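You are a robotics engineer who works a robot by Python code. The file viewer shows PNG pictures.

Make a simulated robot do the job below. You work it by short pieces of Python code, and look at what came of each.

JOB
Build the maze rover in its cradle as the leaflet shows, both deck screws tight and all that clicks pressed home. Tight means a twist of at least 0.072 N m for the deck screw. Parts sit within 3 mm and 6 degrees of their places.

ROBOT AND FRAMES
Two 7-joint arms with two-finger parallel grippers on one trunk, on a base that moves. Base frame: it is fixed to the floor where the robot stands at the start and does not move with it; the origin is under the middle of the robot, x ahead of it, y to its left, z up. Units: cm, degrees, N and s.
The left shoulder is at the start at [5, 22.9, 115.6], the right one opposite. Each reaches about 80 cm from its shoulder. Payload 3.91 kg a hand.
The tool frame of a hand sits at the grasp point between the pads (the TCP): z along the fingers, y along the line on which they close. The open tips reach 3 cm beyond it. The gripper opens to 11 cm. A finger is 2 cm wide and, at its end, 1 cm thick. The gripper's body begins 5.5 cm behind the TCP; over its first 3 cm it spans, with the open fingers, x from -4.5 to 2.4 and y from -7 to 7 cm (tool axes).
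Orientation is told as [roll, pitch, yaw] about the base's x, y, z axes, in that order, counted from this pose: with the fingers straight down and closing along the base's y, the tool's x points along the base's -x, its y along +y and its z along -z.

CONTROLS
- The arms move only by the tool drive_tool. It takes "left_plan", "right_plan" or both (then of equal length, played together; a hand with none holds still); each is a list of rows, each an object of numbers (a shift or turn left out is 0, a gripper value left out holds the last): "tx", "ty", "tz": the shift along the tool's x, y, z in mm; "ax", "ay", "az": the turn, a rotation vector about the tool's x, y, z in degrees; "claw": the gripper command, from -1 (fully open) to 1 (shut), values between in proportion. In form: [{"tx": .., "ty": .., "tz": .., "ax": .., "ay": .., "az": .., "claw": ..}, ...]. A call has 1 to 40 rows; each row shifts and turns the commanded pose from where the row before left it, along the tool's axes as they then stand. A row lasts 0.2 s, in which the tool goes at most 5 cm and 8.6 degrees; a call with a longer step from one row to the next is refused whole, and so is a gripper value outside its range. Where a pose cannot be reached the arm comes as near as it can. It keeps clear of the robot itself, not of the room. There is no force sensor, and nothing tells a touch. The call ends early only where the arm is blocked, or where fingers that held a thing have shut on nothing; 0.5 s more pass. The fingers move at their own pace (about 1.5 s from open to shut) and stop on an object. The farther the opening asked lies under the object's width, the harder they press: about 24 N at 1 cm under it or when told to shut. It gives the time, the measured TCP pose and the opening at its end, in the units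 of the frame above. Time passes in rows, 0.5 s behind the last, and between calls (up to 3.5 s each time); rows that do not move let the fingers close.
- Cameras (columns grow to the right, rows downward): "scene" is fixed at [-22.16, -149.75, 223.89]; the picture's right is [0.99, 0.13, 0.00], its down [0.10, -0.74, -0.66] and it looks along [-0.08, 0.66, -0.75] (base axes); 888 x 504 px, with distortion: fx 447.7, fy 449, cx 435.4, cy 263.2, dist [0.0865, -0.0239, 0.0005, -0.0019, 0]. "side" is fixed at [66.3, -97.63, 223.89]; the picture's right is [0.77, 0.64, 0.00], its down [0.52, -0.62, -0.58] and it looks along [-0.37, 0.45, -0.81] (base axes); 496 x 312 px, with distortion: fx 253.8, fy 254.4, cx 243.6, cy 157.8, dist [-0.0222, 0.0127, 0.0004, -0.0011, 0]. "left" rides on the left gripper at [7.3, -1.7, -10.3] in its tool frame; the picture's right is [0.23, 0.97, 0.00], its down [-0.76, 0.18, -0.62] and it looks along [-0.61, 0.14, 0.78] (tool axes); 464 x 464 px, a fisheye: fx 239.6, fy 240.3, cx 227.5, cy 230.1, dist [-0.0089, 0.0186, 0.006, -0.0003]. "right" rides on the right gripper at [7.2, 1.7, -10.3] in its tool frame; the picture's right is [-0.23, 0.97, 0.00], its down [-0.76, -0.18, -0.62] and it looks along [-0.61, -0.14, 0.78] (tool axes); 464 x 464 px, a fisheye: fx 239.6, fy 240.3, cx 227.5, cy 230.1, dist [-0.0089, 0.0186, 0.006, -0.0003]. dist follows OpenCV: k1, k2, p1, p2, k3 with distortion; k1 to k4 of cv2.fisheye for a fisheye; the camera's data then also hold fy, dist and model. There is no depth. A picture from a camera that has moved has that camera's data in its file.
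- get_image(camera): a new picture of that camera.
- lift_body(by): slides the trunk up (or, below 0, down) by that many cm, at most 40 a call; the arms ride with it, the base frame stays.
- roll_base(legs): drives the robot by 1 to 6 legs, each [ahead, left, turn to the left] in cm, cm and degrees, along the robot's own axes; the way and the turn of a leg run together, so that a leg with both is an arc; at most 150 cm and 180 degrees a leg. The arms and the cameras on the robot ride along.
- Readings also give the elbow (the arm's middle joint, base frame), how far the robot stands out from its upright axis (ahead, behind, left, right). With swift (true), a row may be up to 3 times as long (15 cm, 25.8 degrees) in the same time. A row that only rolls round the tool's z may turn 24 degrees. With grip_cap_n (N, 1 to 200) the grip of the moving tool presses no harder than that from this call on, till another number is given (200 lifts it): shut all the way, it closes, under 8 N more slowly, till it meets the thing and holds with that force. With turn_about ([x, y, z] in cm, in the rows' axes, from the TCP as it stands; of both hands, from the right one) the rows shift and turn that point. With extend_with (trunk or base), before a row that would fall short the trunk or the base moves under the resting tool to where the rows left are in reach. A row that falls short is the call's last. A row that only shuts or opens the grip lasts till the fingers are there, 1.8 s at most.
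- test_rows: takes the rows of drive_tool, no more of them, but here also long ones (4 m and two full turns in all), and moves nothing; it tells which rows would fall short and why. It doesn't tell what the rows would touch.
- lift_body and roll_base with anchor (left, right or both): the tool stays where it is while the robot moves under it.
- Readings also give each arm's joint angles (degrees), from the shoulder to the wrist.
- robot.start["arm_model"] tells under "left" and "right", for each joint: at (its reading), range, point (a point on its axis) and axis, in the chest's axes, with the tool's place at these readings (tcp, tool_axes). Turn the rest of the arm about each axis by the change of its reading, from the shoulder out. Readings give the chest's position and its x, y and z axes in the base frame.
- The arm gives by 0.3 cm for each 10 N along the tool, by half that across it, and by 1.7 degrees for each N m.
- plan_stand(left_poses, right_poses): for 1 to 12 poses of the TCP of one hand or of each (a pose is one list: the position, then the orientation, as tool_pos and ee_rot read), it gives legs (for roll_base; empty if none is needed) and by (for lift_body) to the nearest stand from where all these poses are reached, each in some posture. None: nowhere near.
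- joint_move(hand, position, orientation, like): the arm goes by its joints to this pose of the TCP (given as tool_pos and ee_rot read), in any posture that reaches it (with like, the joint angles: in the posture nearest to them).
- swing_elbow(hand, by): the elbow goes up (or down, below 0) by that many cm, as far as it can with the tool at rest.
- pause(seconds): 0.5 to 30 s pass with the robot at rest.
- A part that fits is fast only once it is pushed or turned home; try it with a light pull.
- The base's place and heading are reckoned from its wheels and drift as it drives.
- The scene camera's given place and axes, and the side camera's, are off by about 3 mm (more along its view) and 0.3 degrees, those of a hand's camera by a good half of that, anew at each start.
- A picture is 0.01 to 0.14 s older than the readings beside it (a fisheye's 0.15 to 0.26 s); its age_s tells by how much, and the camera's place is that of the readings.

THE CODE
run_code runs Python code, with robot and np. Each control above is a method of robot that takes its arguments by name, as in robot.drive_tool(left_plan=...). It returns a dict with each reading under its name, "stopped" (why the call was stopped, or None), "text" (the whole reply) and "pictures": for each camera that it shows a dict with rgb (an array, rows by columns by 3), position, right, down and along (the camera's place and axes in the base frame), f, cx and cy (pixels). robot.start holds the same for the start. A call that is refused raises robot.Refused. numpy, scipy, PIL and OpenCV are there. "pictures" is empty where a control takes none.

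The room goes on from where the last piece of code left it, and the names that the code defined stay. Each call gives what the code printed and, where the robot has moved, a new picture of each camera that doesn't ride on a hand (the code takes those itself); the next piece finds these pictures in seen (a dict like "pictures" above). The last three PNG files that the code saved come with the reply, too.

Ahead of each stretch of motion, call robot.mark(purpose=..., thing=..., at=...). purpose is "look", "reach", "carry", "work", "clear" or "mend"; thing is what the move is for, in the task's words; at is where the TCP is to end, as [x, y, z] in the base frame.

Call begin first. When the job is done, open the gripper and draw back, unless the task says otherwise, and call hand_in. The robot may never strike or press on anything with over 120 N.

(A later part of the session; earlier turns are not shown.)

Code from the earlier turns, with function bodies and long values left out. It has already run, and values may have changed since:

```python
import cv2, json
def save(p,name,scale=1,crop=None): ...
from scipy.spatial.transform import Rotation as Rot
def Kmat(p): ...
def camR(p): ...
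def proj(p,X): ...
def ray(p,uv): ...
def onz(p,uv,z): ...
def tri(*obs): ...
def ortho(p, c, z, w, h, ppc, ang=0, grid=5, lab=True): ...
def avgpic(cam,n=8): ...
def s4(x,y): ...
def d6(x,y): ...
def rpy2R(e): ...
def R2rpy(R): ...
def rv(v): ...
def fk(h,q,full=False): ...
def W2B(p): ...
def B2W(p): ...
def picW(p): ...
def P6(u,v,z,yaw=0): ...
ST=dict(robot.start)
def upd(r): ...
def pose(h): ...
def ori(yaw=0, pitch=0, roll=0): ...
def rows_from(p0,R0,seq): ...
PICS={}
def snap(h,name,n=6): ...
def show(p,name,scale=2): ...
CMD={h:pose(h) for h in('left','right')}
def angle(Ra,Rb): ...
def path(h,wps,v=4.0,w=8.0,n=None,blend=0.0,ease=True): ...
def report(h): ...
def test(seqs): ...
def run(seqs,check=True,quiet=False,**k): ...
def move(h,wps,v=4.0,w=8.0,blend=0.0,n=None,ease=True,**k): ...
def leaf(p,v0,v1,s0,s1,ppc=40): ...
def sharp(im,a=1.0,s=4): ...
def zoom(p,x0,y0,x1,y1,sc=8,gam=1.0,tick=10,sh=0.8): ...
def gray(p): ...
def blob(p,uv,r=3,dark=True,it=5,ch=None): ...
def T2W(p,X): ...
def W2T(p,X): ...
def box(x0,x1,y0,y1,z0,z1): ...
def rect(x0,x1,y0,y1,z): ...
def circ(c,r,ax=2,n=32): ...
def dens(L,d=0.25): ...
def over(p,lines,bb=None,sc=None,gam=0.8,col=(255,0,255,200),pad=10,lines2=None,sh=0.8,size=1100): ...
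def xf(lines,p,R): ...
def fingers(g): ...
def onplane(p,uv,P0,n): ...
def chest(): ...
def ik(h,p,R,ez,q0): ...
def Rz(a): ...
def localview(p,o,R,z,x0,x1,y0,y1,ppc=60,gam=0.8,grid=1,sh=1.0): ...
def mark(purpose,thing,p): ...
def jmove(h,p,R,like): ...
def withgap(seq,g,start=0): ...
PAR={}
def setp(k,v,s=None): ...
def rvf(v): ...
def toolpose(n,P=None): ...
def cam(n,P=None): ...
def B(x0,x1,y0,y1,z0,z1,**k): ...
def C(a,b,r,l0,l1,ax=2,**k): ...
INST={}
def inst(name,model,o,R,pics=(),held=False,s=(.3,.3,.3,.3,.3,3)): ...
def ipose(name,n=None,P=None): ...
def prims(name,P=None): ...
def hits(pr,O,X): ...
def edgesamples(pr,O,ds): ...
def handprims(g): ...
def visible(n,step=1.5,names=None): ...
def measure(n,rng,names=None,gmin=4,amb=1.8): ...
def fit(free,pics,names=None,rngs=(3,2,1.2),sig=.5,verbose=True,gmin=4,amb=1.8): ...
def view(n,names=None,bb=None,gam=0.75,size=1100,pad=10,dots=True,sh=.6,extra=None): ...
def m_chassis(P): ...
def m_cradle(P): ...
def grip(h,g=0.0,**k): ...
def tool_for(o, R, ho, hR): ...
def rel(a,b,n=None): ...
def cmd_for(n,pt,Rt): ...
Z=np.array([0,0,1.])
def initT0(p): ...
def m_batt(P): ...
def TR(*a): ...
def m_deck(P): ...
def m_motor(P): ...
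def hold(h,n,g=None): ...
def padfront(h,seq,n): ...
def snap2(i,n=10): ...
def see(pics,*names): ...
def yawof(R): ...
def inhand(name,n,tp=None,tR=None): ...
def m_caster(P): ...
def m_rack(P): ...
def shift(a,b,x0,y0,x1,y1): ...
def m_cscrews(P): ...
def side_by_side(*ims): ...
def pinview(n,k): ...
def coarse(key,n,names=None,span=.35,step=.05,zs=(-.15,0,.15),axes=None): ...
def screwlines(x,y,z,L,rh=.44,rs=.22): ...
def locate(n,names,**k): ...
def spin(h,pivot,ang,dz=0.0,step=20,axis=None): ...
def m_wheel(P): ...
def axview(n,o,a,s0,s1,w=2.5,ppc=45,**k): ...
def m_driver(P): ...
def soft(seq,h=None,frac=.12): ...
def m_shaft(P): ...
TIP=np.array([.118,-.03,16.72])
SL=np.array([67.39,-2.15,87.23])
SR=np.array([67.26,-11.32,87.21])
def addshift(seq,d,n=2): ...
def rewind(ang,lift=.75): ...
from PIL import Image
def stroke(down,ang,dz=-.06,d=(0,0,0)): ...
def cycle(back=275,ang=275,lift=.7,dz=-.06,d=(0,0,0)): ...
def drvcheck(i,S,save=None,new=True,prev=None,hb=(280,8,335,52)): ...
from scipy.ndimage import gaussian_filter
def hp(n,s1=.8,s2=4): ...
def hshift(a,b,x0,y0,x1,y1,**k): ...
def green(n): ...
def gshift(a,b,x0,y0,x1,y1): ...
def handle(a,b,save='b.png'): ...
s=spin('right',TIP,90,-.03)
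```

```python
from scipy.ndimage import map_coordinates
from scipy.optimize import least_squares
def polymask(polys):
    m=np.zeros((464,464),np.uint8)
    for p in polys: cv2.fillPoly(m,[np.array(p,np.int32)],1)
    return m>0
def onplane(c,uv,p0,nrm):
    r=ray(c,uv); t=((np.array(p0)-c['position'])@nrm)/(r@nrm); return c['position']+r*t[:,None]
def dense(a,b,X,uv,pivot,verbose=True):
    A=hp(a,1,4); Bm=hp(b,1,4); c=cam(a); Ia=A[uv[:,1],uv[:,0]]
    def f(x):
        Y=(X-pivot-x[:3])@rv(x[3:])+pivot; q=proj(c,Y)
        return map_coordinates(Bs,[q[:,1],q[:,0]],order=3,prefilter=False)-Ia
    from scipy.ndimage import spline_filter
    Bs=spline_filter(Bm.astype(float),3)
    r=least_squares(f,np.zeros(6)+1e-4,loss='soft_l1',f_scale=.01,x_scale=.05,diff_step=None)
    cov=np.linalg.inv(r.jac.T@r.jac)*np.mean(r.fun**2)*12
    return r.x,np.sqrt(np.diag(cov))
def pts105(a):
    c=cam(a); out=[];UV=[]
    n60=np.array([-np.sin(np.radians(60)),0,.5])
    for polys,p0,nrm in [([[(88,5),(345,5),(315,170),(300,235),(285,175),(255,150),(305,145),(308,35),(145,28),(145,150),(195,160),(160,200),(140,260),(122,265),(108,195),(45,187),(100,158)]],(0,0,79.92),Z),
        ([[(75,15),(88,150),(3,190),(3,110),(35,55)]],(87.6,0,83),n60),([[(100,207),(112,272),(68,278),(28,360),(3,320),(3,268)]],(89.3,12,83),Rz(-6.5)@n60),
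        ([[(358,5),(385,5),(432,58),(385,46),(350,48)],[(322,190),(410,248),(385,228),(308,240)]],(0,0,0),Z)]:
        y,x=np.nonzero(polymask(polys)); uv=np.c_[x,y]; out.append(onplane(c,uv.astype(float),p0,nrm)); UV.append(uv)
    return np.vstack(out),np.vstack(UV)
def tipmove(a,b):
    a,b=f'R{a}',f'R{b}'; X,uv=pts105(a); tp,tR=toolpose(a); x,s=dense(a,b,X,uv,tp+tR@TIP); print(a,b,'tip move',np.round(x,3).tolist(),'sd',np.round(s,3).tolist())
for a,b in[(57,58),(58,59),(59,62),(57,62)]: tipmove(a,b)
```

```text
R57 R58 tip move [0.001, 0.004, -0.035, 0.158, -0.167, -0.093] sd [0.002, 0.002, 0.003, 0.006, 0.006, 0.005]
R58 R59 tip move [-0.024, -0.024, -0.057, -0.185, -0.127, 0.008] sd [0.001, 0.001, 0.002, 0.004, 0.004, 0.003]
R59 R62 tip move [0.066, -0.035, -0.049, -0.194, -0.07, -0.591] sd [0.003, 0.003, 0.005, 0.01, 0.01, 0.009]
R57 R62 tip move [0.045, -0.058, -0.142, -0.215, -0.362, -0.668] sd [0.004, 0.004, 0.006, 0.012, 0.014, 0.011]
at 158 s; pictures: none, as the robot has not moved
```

```python
def slipped(a,b):
    a,b=f'R{a}',f'R{b}'; r=hshift(a,b,212,172,238,202); g=gshift(a,b,183,203,262,252); n=gshift(a,b,203,146,248,178)
    print('   rubber',r,'cap',g,'neck',n,'gap',ST['right_finger_gap'])
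    return r is None or r[1]<.7 or abs(r[0][0])>1.2 or ST['right_finger_gap']>3.0
def careful(i,ref,S,thing,steps=(95,90,90),back=275,dzs=(0,-.02,-.03)):
    ims=[]
    for k,(a,dz) in enumerate(zip(steps,dzs)):
        s=cycle(back=back,ang=a,dz=dz) if (k==0 and back) else spin('right',TIP,a,dz)
        mark('work',thing,s[-1][0]); run({'right':soft(s)+[s[-1]]},swift=True)
        drvcheck(i+k,S,f'c{k}.png'); ims.append(Image.open(f'c{k}.png').resize((1085,360)))
        if slipped(ref,i+k): print('SLIP'); break
    W=Image.new('RGB',(1085,360*len(ims)))
    for j,m in enumerate(ims): W.paste(m,(0,360*j))
    import os
    for j in range(len(ims)): os.remove(f'c{j}.png')
    W.save('a.png'); handle(ref,i+k); return i+k
k=careful(63,62,SL,'left deck screw')
if k==65: tipmove(62,65)
```

```text
t=163.6 right at [ 67.41  -2.15 103.73] rpy [ -0.1  -0.1 -75. ] err [ 0.06 -0.04  0.14] rot [-0.12  0.07 -0.  ] gap 2.92 q [95.5, 19.4, -83.0, 106.6, -82.4, 97.1, -17.6] elbow [ 64.2  -32.12 118.91] chest z 115.62
tip [67.41 -2.03 86.95] rel screw [ 0.02  0.12 -0.28] true-cmd [0.1  0.03 0.08] tip true-cmd [ 0.11 -0.02  0.08] deck [67.91 -6.73 86.61  0.05  0.01 -0.06]
   rubber ([-0.44, 0.05], 0.862) cap ([-1.27, 0.02], 0.986) neck ([-0.76, -0.1], 0.948) gap 2.92
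t=165.6 right at [ 67.21  -2.09 103.8 ] rpy [   0.2    0.2 -164.4] err [ 0.02 -0.02  0.23] rot [-0.14 -0.25  0.6 ] gap 2.92 q [100.2, 19.7, -87.7, 107.1, -79.3, 92.6, 71.6] elbow [ 63.83 -31.79 120.94] chest z 115.48
tip [67.47 -2.09 86.92] rel screw [ 0.08  0.06 -0.31] true-cmd [ 0.09 -0.05  0.06] tip true-cmd [ 0.17 -0.08  0.06] deck [67.93 -6.71 86.59  0.04  0.03 -0.6 ]
   rubber ([-0.02, -0.11], 0.924) cap ([-0.36, 0.02], 0.993) neck ([-0.29, -0.03], 0.97) gap 2.92
t=167.3 right at [ 67.36  -1.92 103.64] rpy [ -0.2  -0.2 106. ] err [ 0.13 -0.01  0.1 ] rot [ 0.25 -0.14  1.  ] gap 3.36 q [105.4, 19.6, -93.4, 106.8, -75.7, 87.3, 159.9] elbow [ 63.31 -31.79 123.28] chest z 115.53
tip [67.46 -2.08 86.93] rel screw [ 0.07  0.07 -0.3 ] true-cmd [ 0.12 -0.07  0.11] tip true-cmd [ 0.16 -0.06  0.11] deck [67.96 -6.77 86.58  0.05  0.01 -1.02]
   rubber ([2.14, 5.1], 0.461) cap ([1.45, 3.13], 0.924) neck ([-0.14, 1.04], 0.946) gap 3.36
SLIP
rubber texture ([2.14, 5.1], 0.461) green cap ([1.45, 3.13], 0.924) green neck ([-0.14, 1.04], 0.946)
R62 R65 tip move [0.062, 0.068, -0.074, 0.152, -0.051, 0.924] sd [0.004, 0.004, 0.006, 0.013, 0.013, 0.011]
at 167 s; pictures: scene, side, a.png, b.png
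```

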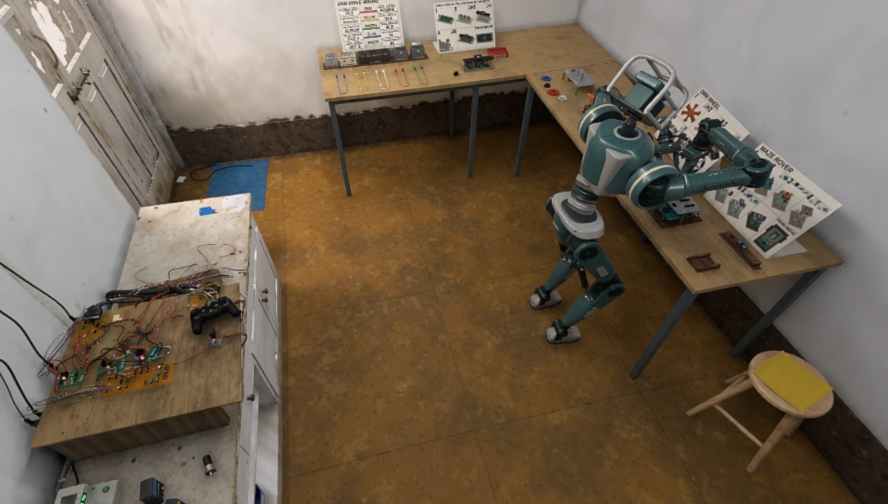

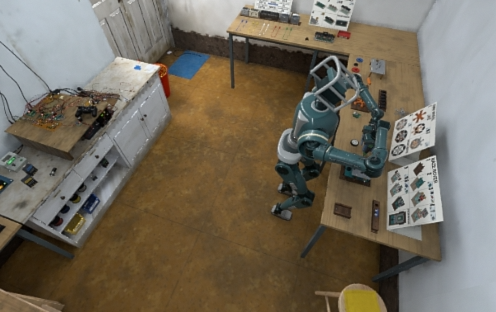

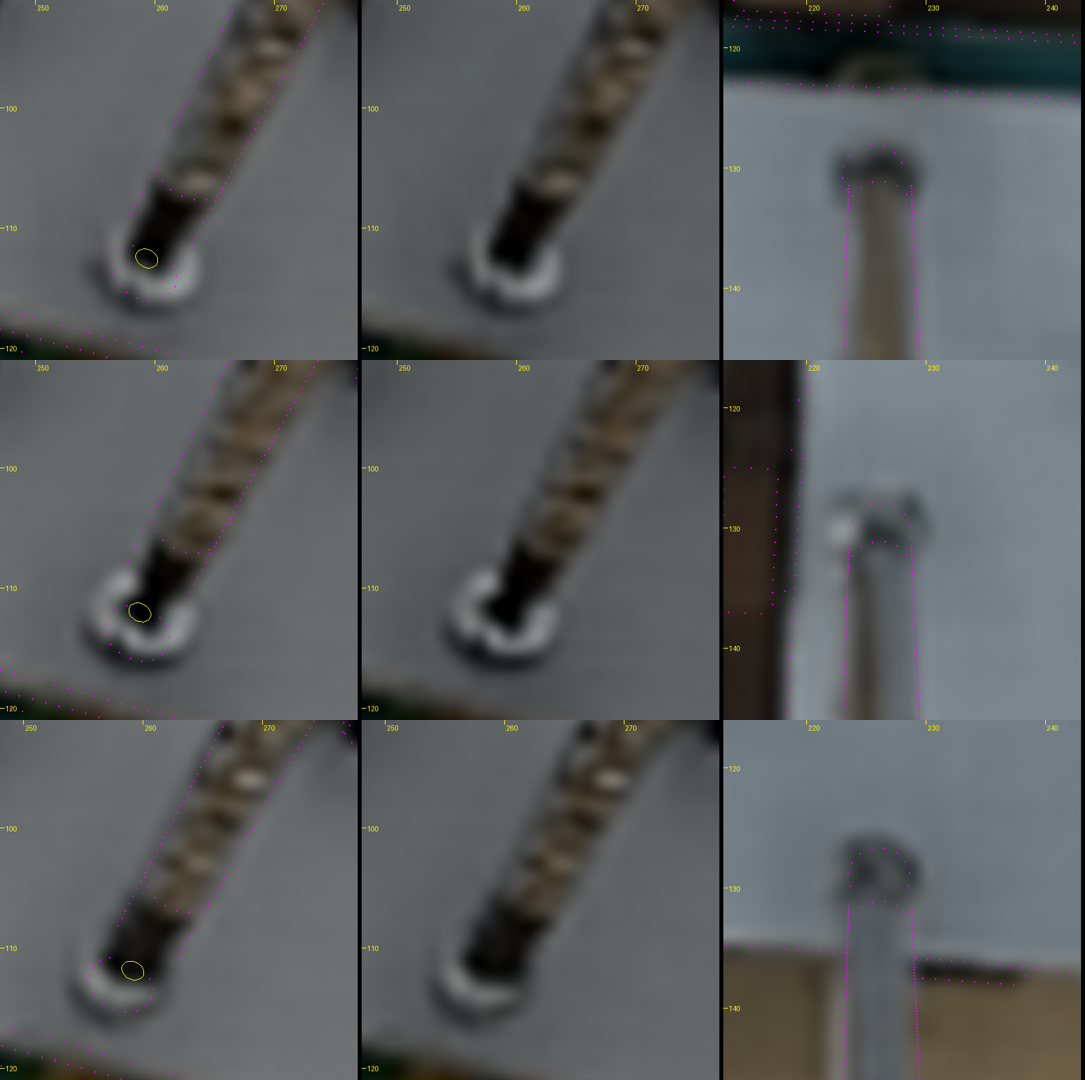

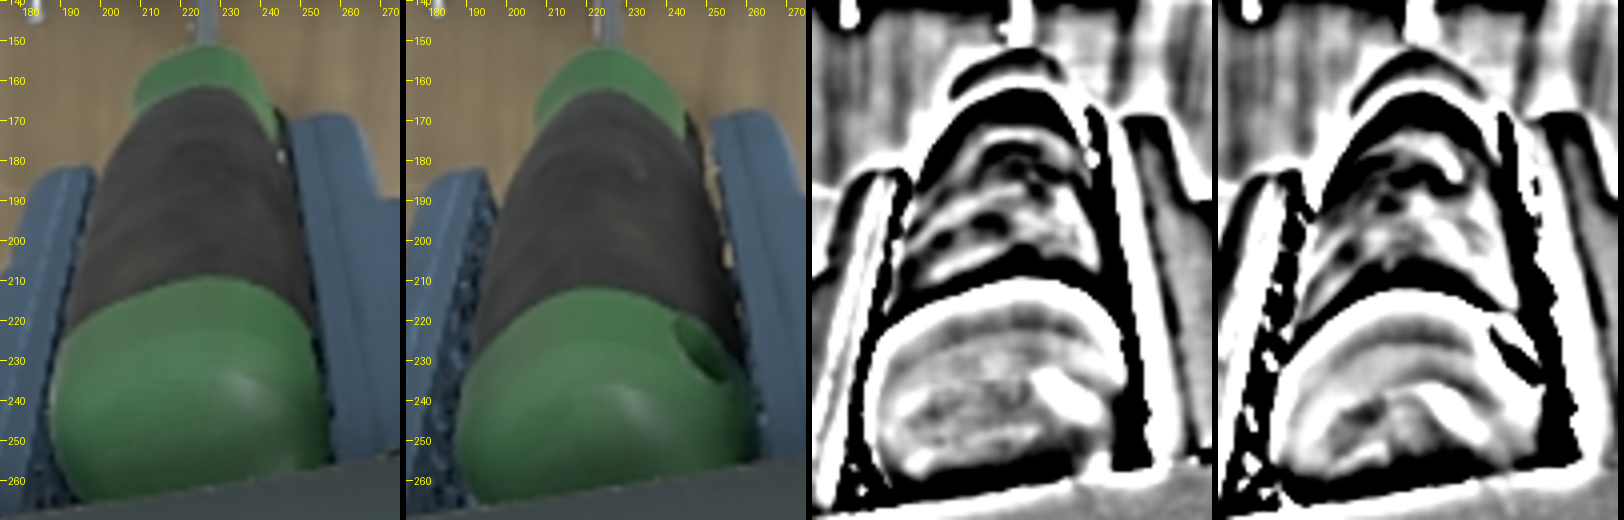

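```python
p0,R0=CMD['right']; tip0=p0+R0@TIP; print(tip0, yawof(R0))
s=rewind(305,lift=1.5)
d=np.array([SR[0]-SL[0],SR[1]-SL[1],0]); n=len(s)
f=np.clip((np.arange(n)-1)/(n-4),0,1); f=f*f*(3-2*f)
s=[(x[0]+d*k,x[1]) for x,k in zip(s,f)]
mark('reach','right deck screw',s[-1][0])
run({'right':soft(s)+[s[-1]]},swift=True)
t=drvcheck(66,SR,'a.png'); handle(56,66)
print(INST['drvR'],PAR['p_drvR'])
```

```text
[67.3  -2.01 86.82] -74.99999999999997
t=171.4 right at [ 67.25 -10.97 105.09] rpy [ 0.1  0.2 50.1] err [0.03 0.11 0.05] rot [-0.09  0.21  0.1 ] gap 3.36 q [93.1, 35.2, -77.6, 115.4, -81.3, 101.8, -149.5] elbow [ 60.82 -39.47 117.47] chest z 115.72
tip [ 67.18 -11.1   88.26] rel screw [-0.08  0.22  1.05] true-cmd [ 0.06  0.15 -0.06] tip true-cmd [ 0.01  0.08 -0.06] deck [68.   -6.64 86.78  0.06  0.04 -1.32]
rubber texture ([1.47, 4.73], 0.495) green cap ([1.72, 2.66], 0.911) green neck ([-0.2, 0.85], 0.936)
{'model': 'shaft', 'R': array([[ 0.,  0.,  1.],
       [ 0.,  1.,  0.],
       [-1.,  0.,  0.]]), 'pics': ['R51', 'L51', 'L52', 'R52', 'L53', 'R53', 'L54', 'R54', 'L55', 'R55', 'L56', 'R56', 'L57', 'R57', 'L58', 'R58', 'L59', 'R59', 'L60', 'R60', 'L61', 'R61', 'L62', 'R62', 'L63', 'R63', 'L64', 'R64', 'L65', 'R65', 'L66', 'R66'], 'held': True, 'via': {'L51': 'R51', 'L52': 'R52', 'L53': 'R53', 'L54': 'R54', 'L55': 'R55', 'L56': 'R56', 'L57': 'R57', 'L58': 'R58', 'L59': 'R59', 'L60': 'R60', 'L61': 'R61', 'L62': 'R62', 'L63': 'R63', 'L64': 'R64', 'L65': 'R65', 'L66': 'R66'}} [ 0.12 -0.03 16.68  0.41  0.07 -0.  ]
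at 171 s; pictures: scene, side, a.png, b.png
```

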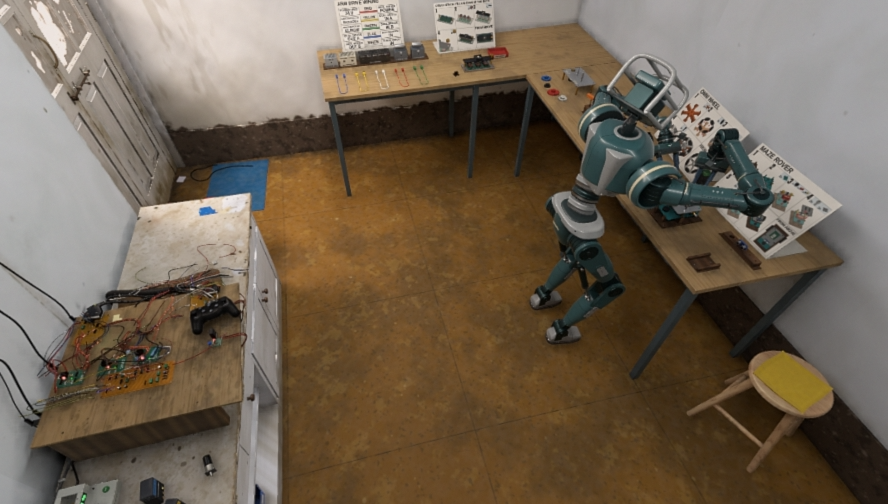

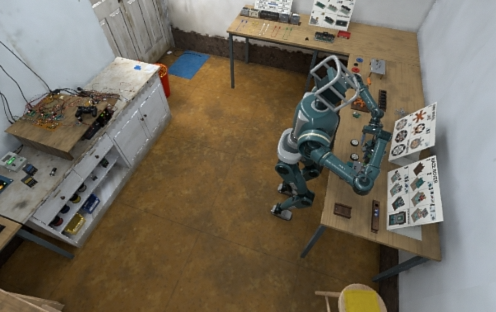

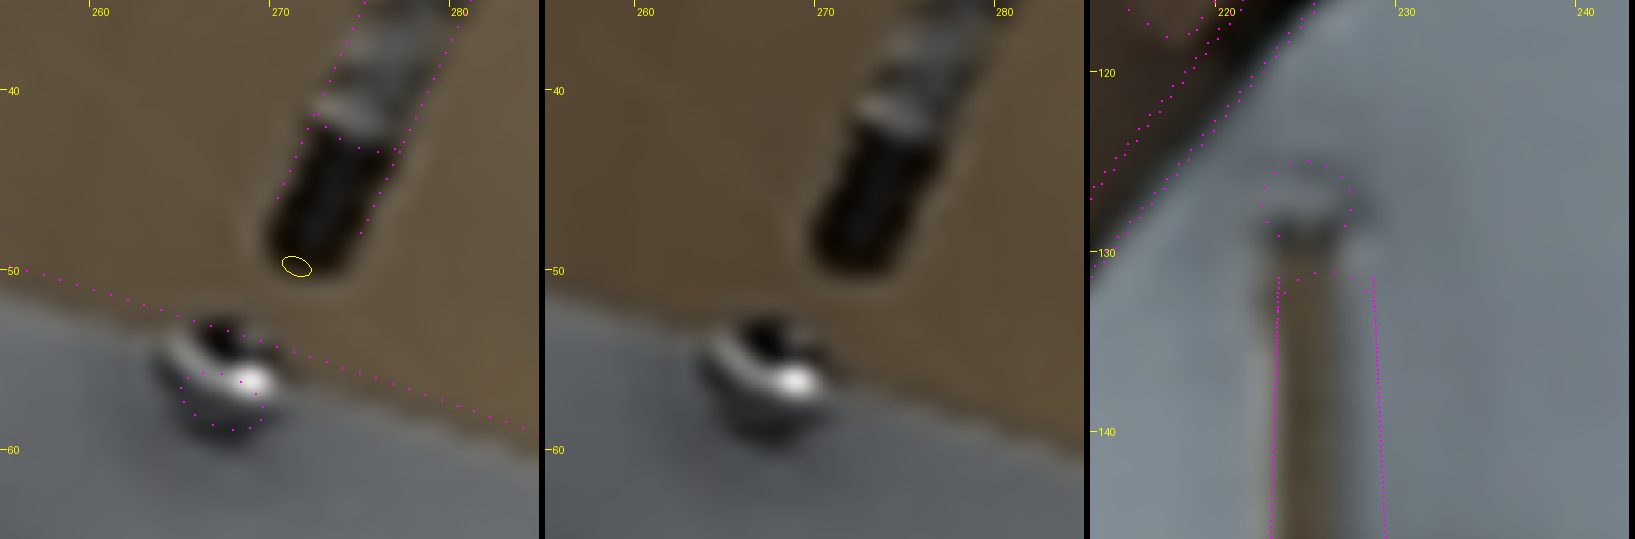

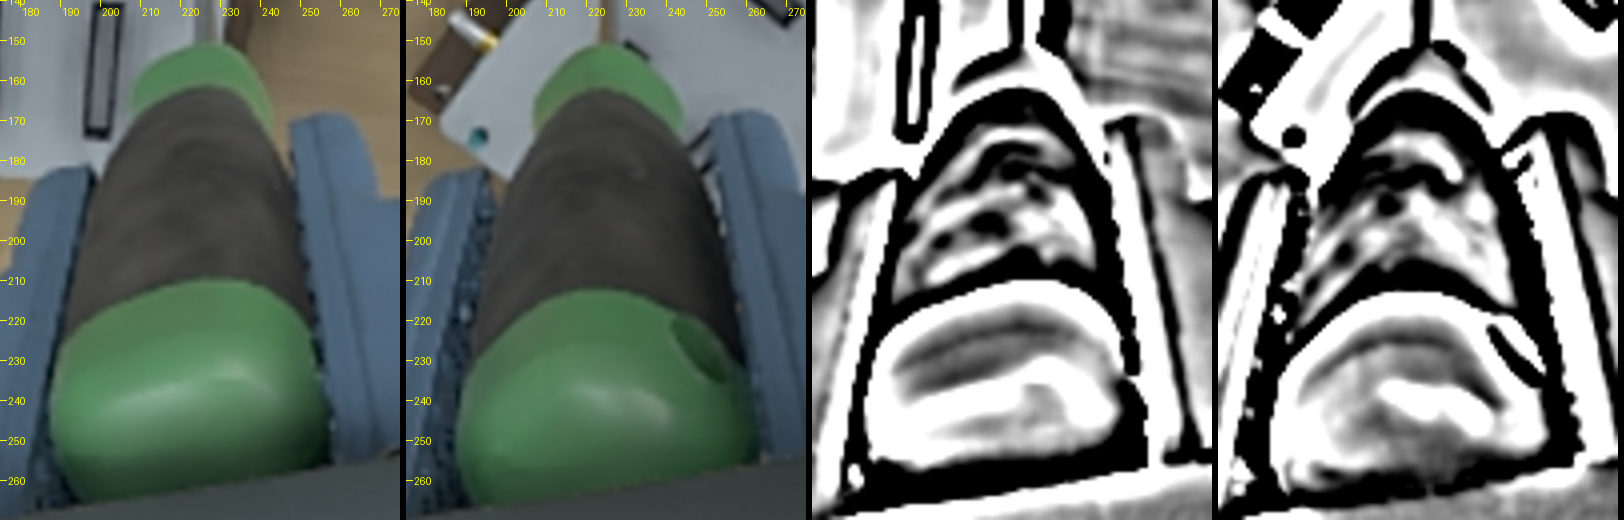

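```python
print(shift('L65','L66',200,48,255,98),shift('L65','L66',215,183,275,243),shift('L65','L66',285,92,312,120))
side_by_side(view('L66',bb=(165,20,345,200),size=900),view('R66',bb=(140,0,400,260),size=900)).save('a.png')
print(PAR['d_L65'],PAR['d_L66'],PAR['d_R66'])
```

```text
([-0.24, -1.64], 0.928) ([0.01, 0.1], 0.998) ([1.56, -0.59], 0.955)
[ 0.06  0.01 -0.01 -0.03 -0.1   0.04] [ 0.04 -0.02 -0.02 -0.03 -0.15  0.04] [ 0.03  0.06 -0.09 -0.12  0.    0.12]
at 171 s; pictures: a.png
```

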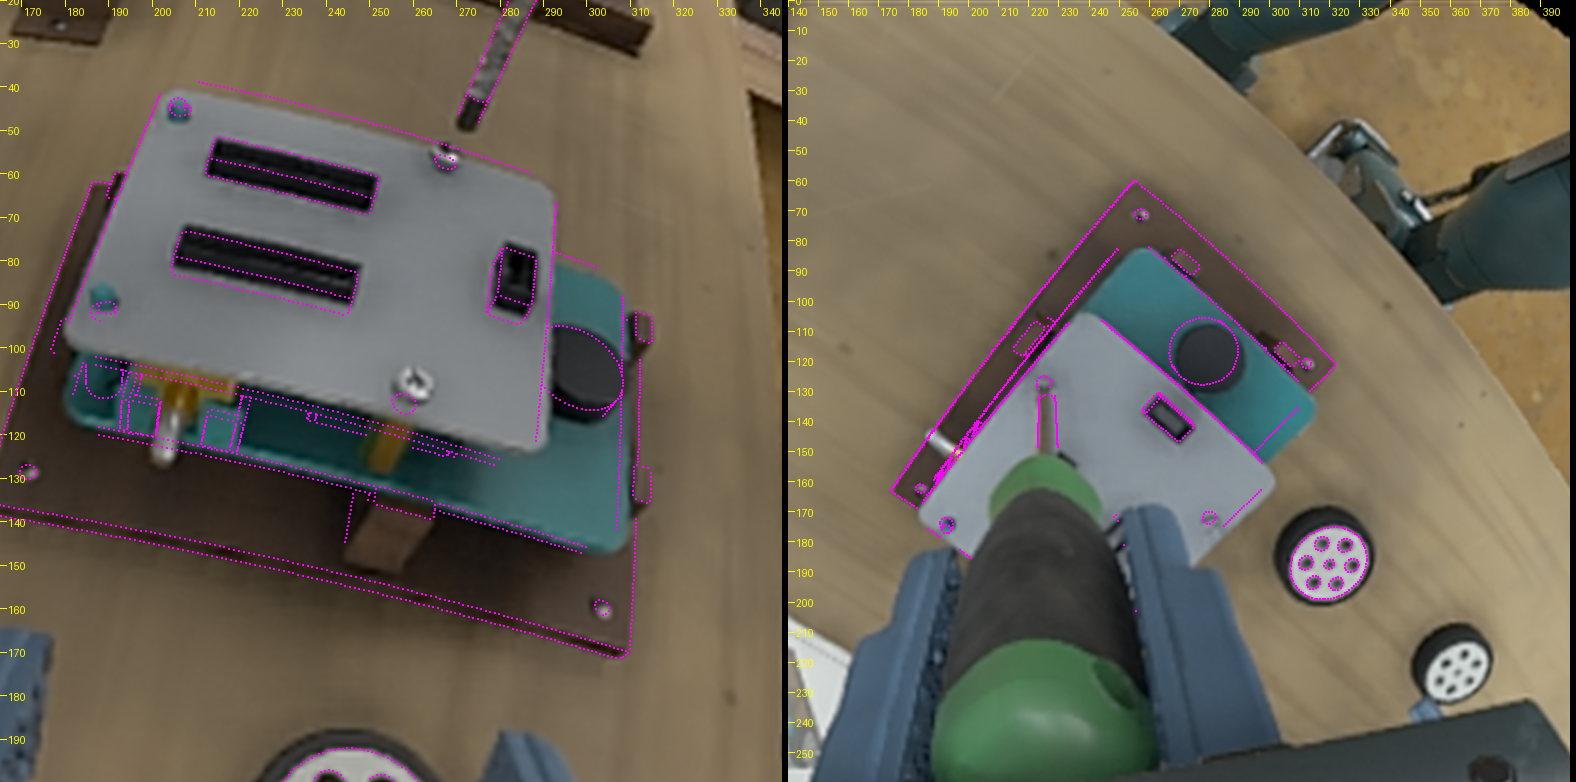

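```python
print({k:v for k,v in PAR.items() if not k.startswith('d_') and not k.startswith('p_')})
inst('deck2','deck',(67.95,-6.75,86.8),ipose('deck1')[1],['L66','R66'],s=(.3,.3,.3,3,3,3))
for k in('L66','R66'): INST['deck1']['pics'].remove(k); INST['ch9']['pics'].remove(k); INST['cas1']['pics'].remove(k)
PAR['p_deck2'][3]=2
fit(['d_L66','d_R66','p_deck2'],['L66','R66'],names=['cradle','w1','deck2'],rngs=(3,2,1.2))
print(ipose('deck2'),ipose('cradle'))
side_by_side(view('L66',bb=(165,20,345,200),size=900),view('R66',bb=(160,50,330,220),size=900)).save('a.png')
side_by_side(view('L65',bb=(230,80,330,175),size=900,dots=False,gam=.55),view('L66',bb=(230,80,330,175),size=900,dots=False,gam=.55)).save('b.png')
side_by_side(view('L65',bb=(155,50,245,145),size=900,dots=False,gam=.55),view('L66',bb=(155,50,245,145),size=900,dots=False,gam=.55)).save('c.png')
```

```text
{'m_right': array([-0.19,  0.09,  0.04,  0.03,  0.04, -0.2 ]), 'm_left': array([-0.02, -0.  , -0.09, -0.35, -0.03, -0.16]), 'chassis': array([ 7.59,  5.38,  0.38,  4.61,  1.34,  0.19,  1.85,  5.15, -0.59,  1.84,  3.64,  1.41, -0.58,  4.59,  2.86,  6.88,  3.99,  3.67, -5.71,  1.03]), 'so_r': array([0.24, 0.2 ]), 'cradle': array([ 9.77,  6.58,  0.69,  3.  ,  0.59,  3.32,  7.84,  0.56,  4.28, -1.4 ,  0.8 ,  5.64]), 'motor': array([1.86, 1.18, 1.16, 4.09, 4.56, 1.15]), 'batt': array([3.45, 1.66, 2.09, 2.5 , 0.71]), 'deck': array([-4.  ,  7.57,  5.39,  0.3 , -0.61,  4.6 ,  6.89,  3.99,  0.29,  3.38,  2.21,  1.9 ,  0.46,  0.67, -2.8 ,  0.46,  0.91,  0.85]), 'caster': array([1.48, 1.02]), 'rack': array([1.79, 9.49, 2.27]), 'cscr': array([8.7 , 5.39, 0.24, 0.73]), 'wheel': array([ 2.9 ,  1.78,  2.26,  0.29,  0.41,  1.4 , -0.  ]), 'driver': array([ 1.64,  1.37, 12.56, 18.7 ,  1.27,  1.42]), 'shaft': array([0.29, 1.33])}
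{'L66': (1068, 0.14), 'R66': (713, 0.17)}
d_L66 [ 0.038 -0.038  0.008  0.085 -0.164  0.022] +- [0.02  0.019 0.03  0.091 0.068 0.034]
d_R66 [ 0.066  0.037 -0.127 -0.06   0.068  0.119] +- [0.035 0.034 0.027 0.081 0.088 0.042]
p_deck2 [67.997 -6.655 86.969  5.036  0.574  0.291] +- [0.01  0.01  0.015 0.128 0.132 0.074]
(array([68.  , -6.66, 86.97]), array([[ 1.  ,  0.03,  0.01],
       [-0.03,  1.  , -0.09],
       [-0.01,  0.09,  1.  ]])) (array([68.  , -6.68, 80.02]), array([[ 1.  ,  0.01,  0.  ],
       [-0.01,  1.  ,  0.  ],
       [-0.  , -0.  ,  1.  ]]))
at 171 s; pictures: a.png, b.png, c.png
```

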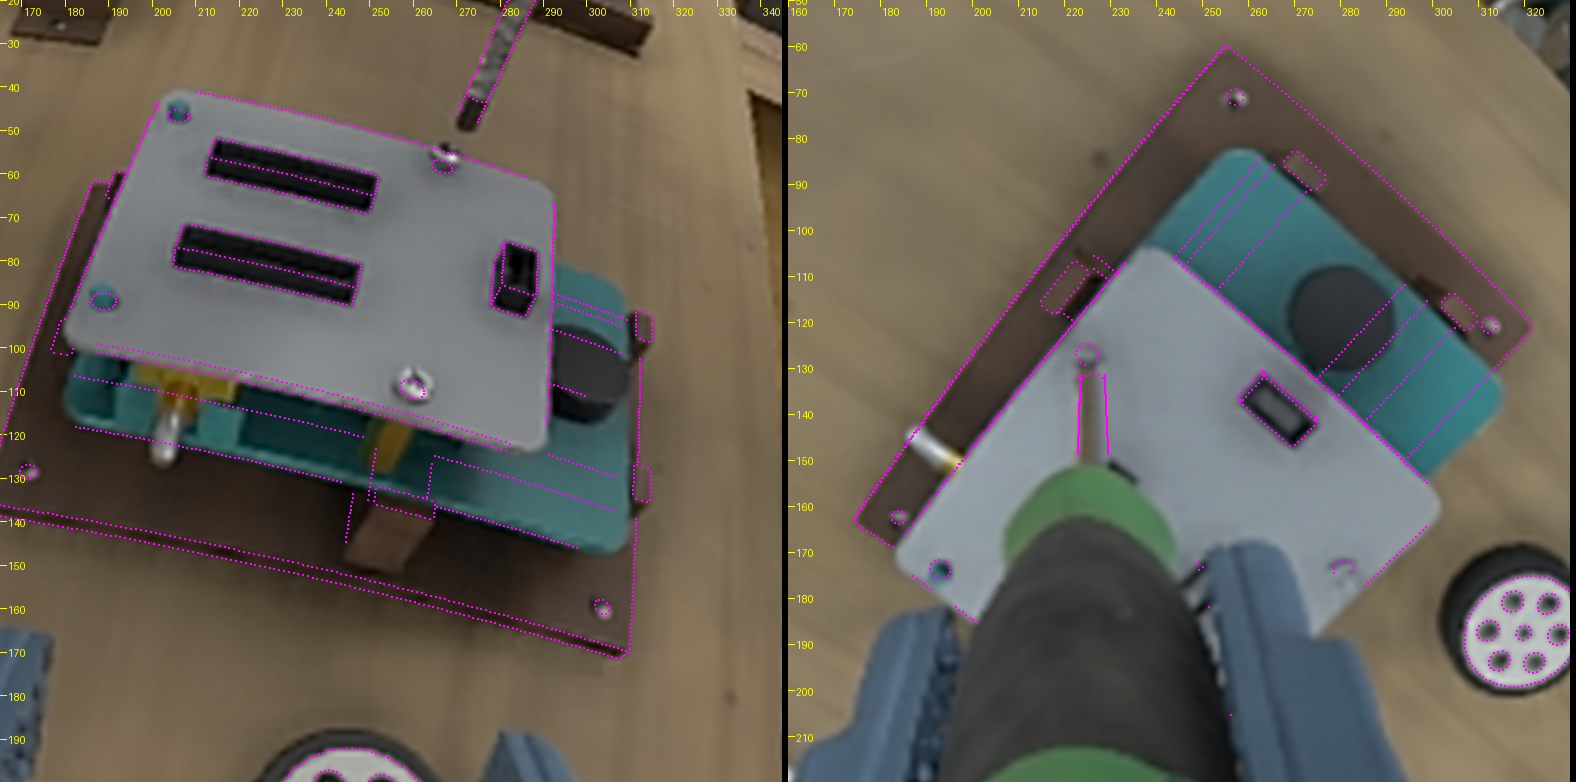

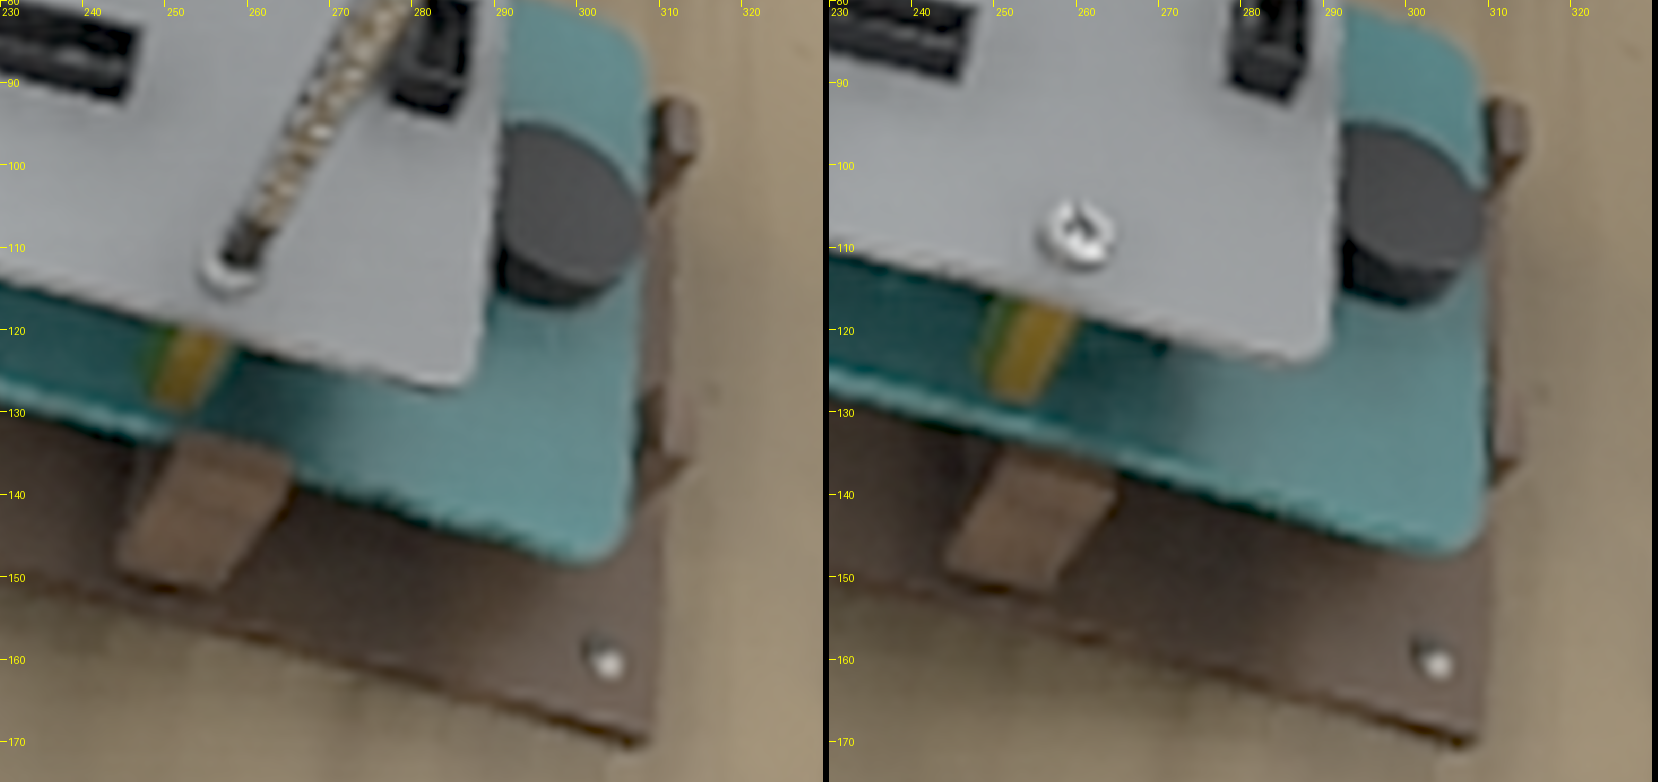

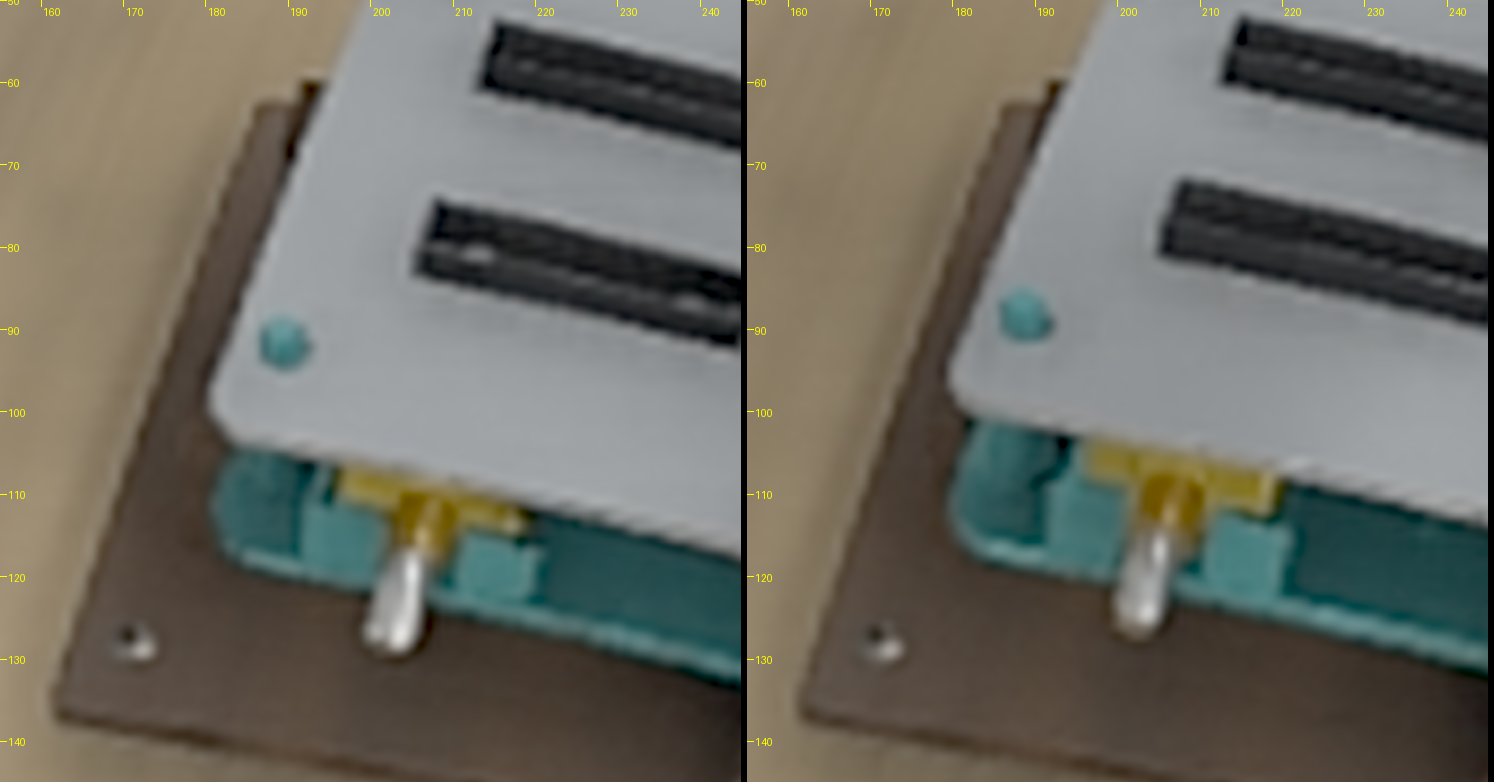

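```python
o,R=ipose('deck2'); eu=[o+R@np.array([x,5.38,-3.15+.38]) for x in(-5.1,-1.4,2.3)]; print(eu, np.degrees(np.arctan2(R[1,0],R[0,0])))
Rp=ori(89.2,-62); print(Rp)
corner=np.array([66.6,eu[1][1],eu[1][2]+.15]); pP=corner-Rp@np.array([1,0,3.]); print(pP)
s=path('left',[(pP+[0,3.5,1.5],Rp),(pP+[0,.8,0],Rp)],blend=.5,n=6)
mark('mend','chassis',s[-1][0])
run({'left':soft(s)+[s[-1]]})
snap2(67,12); see('L67 R67','cradle','deck2','w1','drvR'); INST['drvR']['via']['L67']='R67'
inst('ch10','chassis',o-R@np.array([0,0,3.15]),R,['L67','R67'],s=(.1,.1,.1,.3,.3,.3))
for n in('L67','R67'): locate(n,['cradle','w1','deck2'],verbose=False)
fit(['d_L67','d_R67','p_deck2','p_ch10'],['L67','R67'],names=['cradle','w1','deck2','ch10'],rngs=(2,1.2))
view('L67',bb=(60,0,400,300),size=1300).save('a.png'); print(toolpose('L67'))
```

```text
[array([63.01, -0.92, 84.75]), array([66.71, -1.02, 84.71]), array([70.41, -1.11, 84.66])] -1.4842758285488808
[[-0.01 -1.   -0.01]
 [-0.47  0.01 -0.88]
 [ 0.88  0.   -0.47]]
[66.64  2.1  85.38]
t=173.3 left at [66.65  2.68 85.49] rpy [-0.3 61.8 88.8] err [ 0.   -0.22  0.11] rot [ 0.2  -0.14 -0.14] gap 6.47 q [54.4, 49.0, -87.6, 109.5, -64.1, 27.7, -66.6] elbow [ 53.13  44.79 102.74] chest z 115.72
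{'L67': (1426, 0.18), 'R67': (871, 0.13)}
d_L67 [-0.044  0.126 -0.065  0.124 -0.137  0.096] +- [0.013 0.009 0.017 0.1   0.065 0.057]
d_R67 [ 0.059  0.03  -0.129 -0.056  0.068  0.121] +- [0.036 0.032 0.025 0.077 0.088 0.041]
p_deck2 [67.991 -6.657 86.987  5.001  0.579  0.262] +- [0.011 0.01  0.011 0.112 0.079 0.069]
p_ch10 [67.986 -6.323 83.854  0.003 -0.06   0.028] +- [0.009 0.008 0.013 0.127 0.091 0.065]
(array([66.61,  2.8 , 85.41]), array([[-0.01, -1.  , -0.01],
       [-0.47,  0.01, -0.88],
       [ 0.88, -0.  , -0.47]]))
at 173 s; pictures: scene, side, a.png
```

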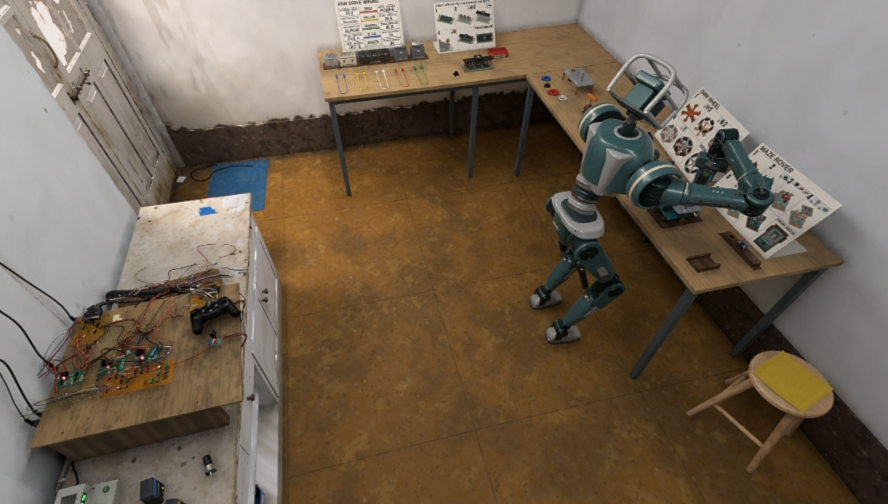

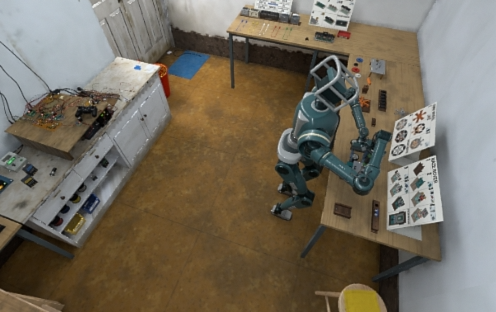

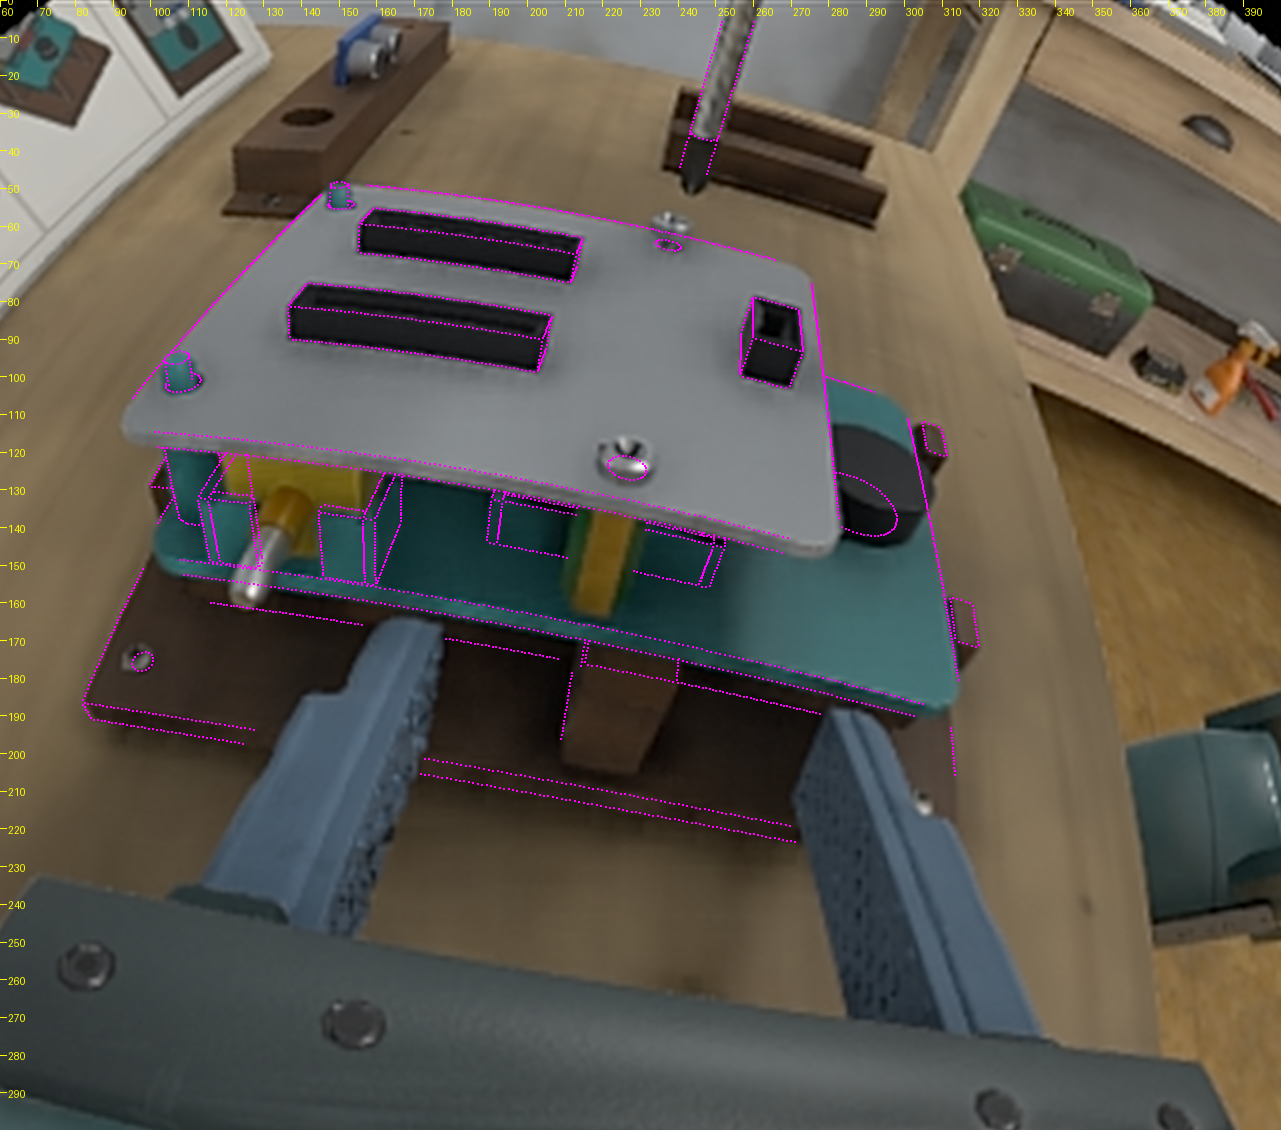

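```python
p,R=CMD['left']; s=path('left',[(p+[0,-1.08,-.03],R)],n=4)
mark('mend','chassis',s[-1][0])
run({'left':soft(s)+[s[-1]]})
def rovercheck(i,prev,name,save='a.png',pics='LR',bb=(60,0,400,300),extra=('drvR',)):
    ns=[k+str(i) for k in pics]; see(' '.join(ns),'cradle',*extra)
    if 'drvR' in extra: INST['drvR']['via'][f'L{i}']=f'R{i}'
    best=None
    for pv in prev:
        o,R=ipose(pv); inst(name,'deck',o,R,ns,s=(.3,.3,.3,3,3,3))
        for n in ns: PAR['d_'+n][:]=0; locate(n,['cradle'],verbose=False)
        print(pv,end=' '); fit(['d_'+n for n in ns]+['p_'+name],ns,names=['cradle',name],rngs=(3,2,1.2))
    o,R=ipose(name); print(o,np.degrees(Rot.from_matrix(R).as_rotvec()))
snap2(68,12)
side_by_side(view('L67',bb=(70,20,330,230),size=900,dots=False),zoom(PICS['L68'],70,20,330,230,900/260,.75)).save('a.png')
```

```text
t=174.6 left at [66.59  1.75 85.22] rpy [-0.3 61.8 88.8] err [-0.05 -0.07 -0.13] rot [ 0.2  -0.14 -0.14] gap 6.47 q [55.0, 47.4, -88.6, 109.0, -65.6, 26.7, -64.8] elbow [ 53.92  43.92 102.7 ] chest z 115.72
at 175 s; pictures: scene, side, a.png
```

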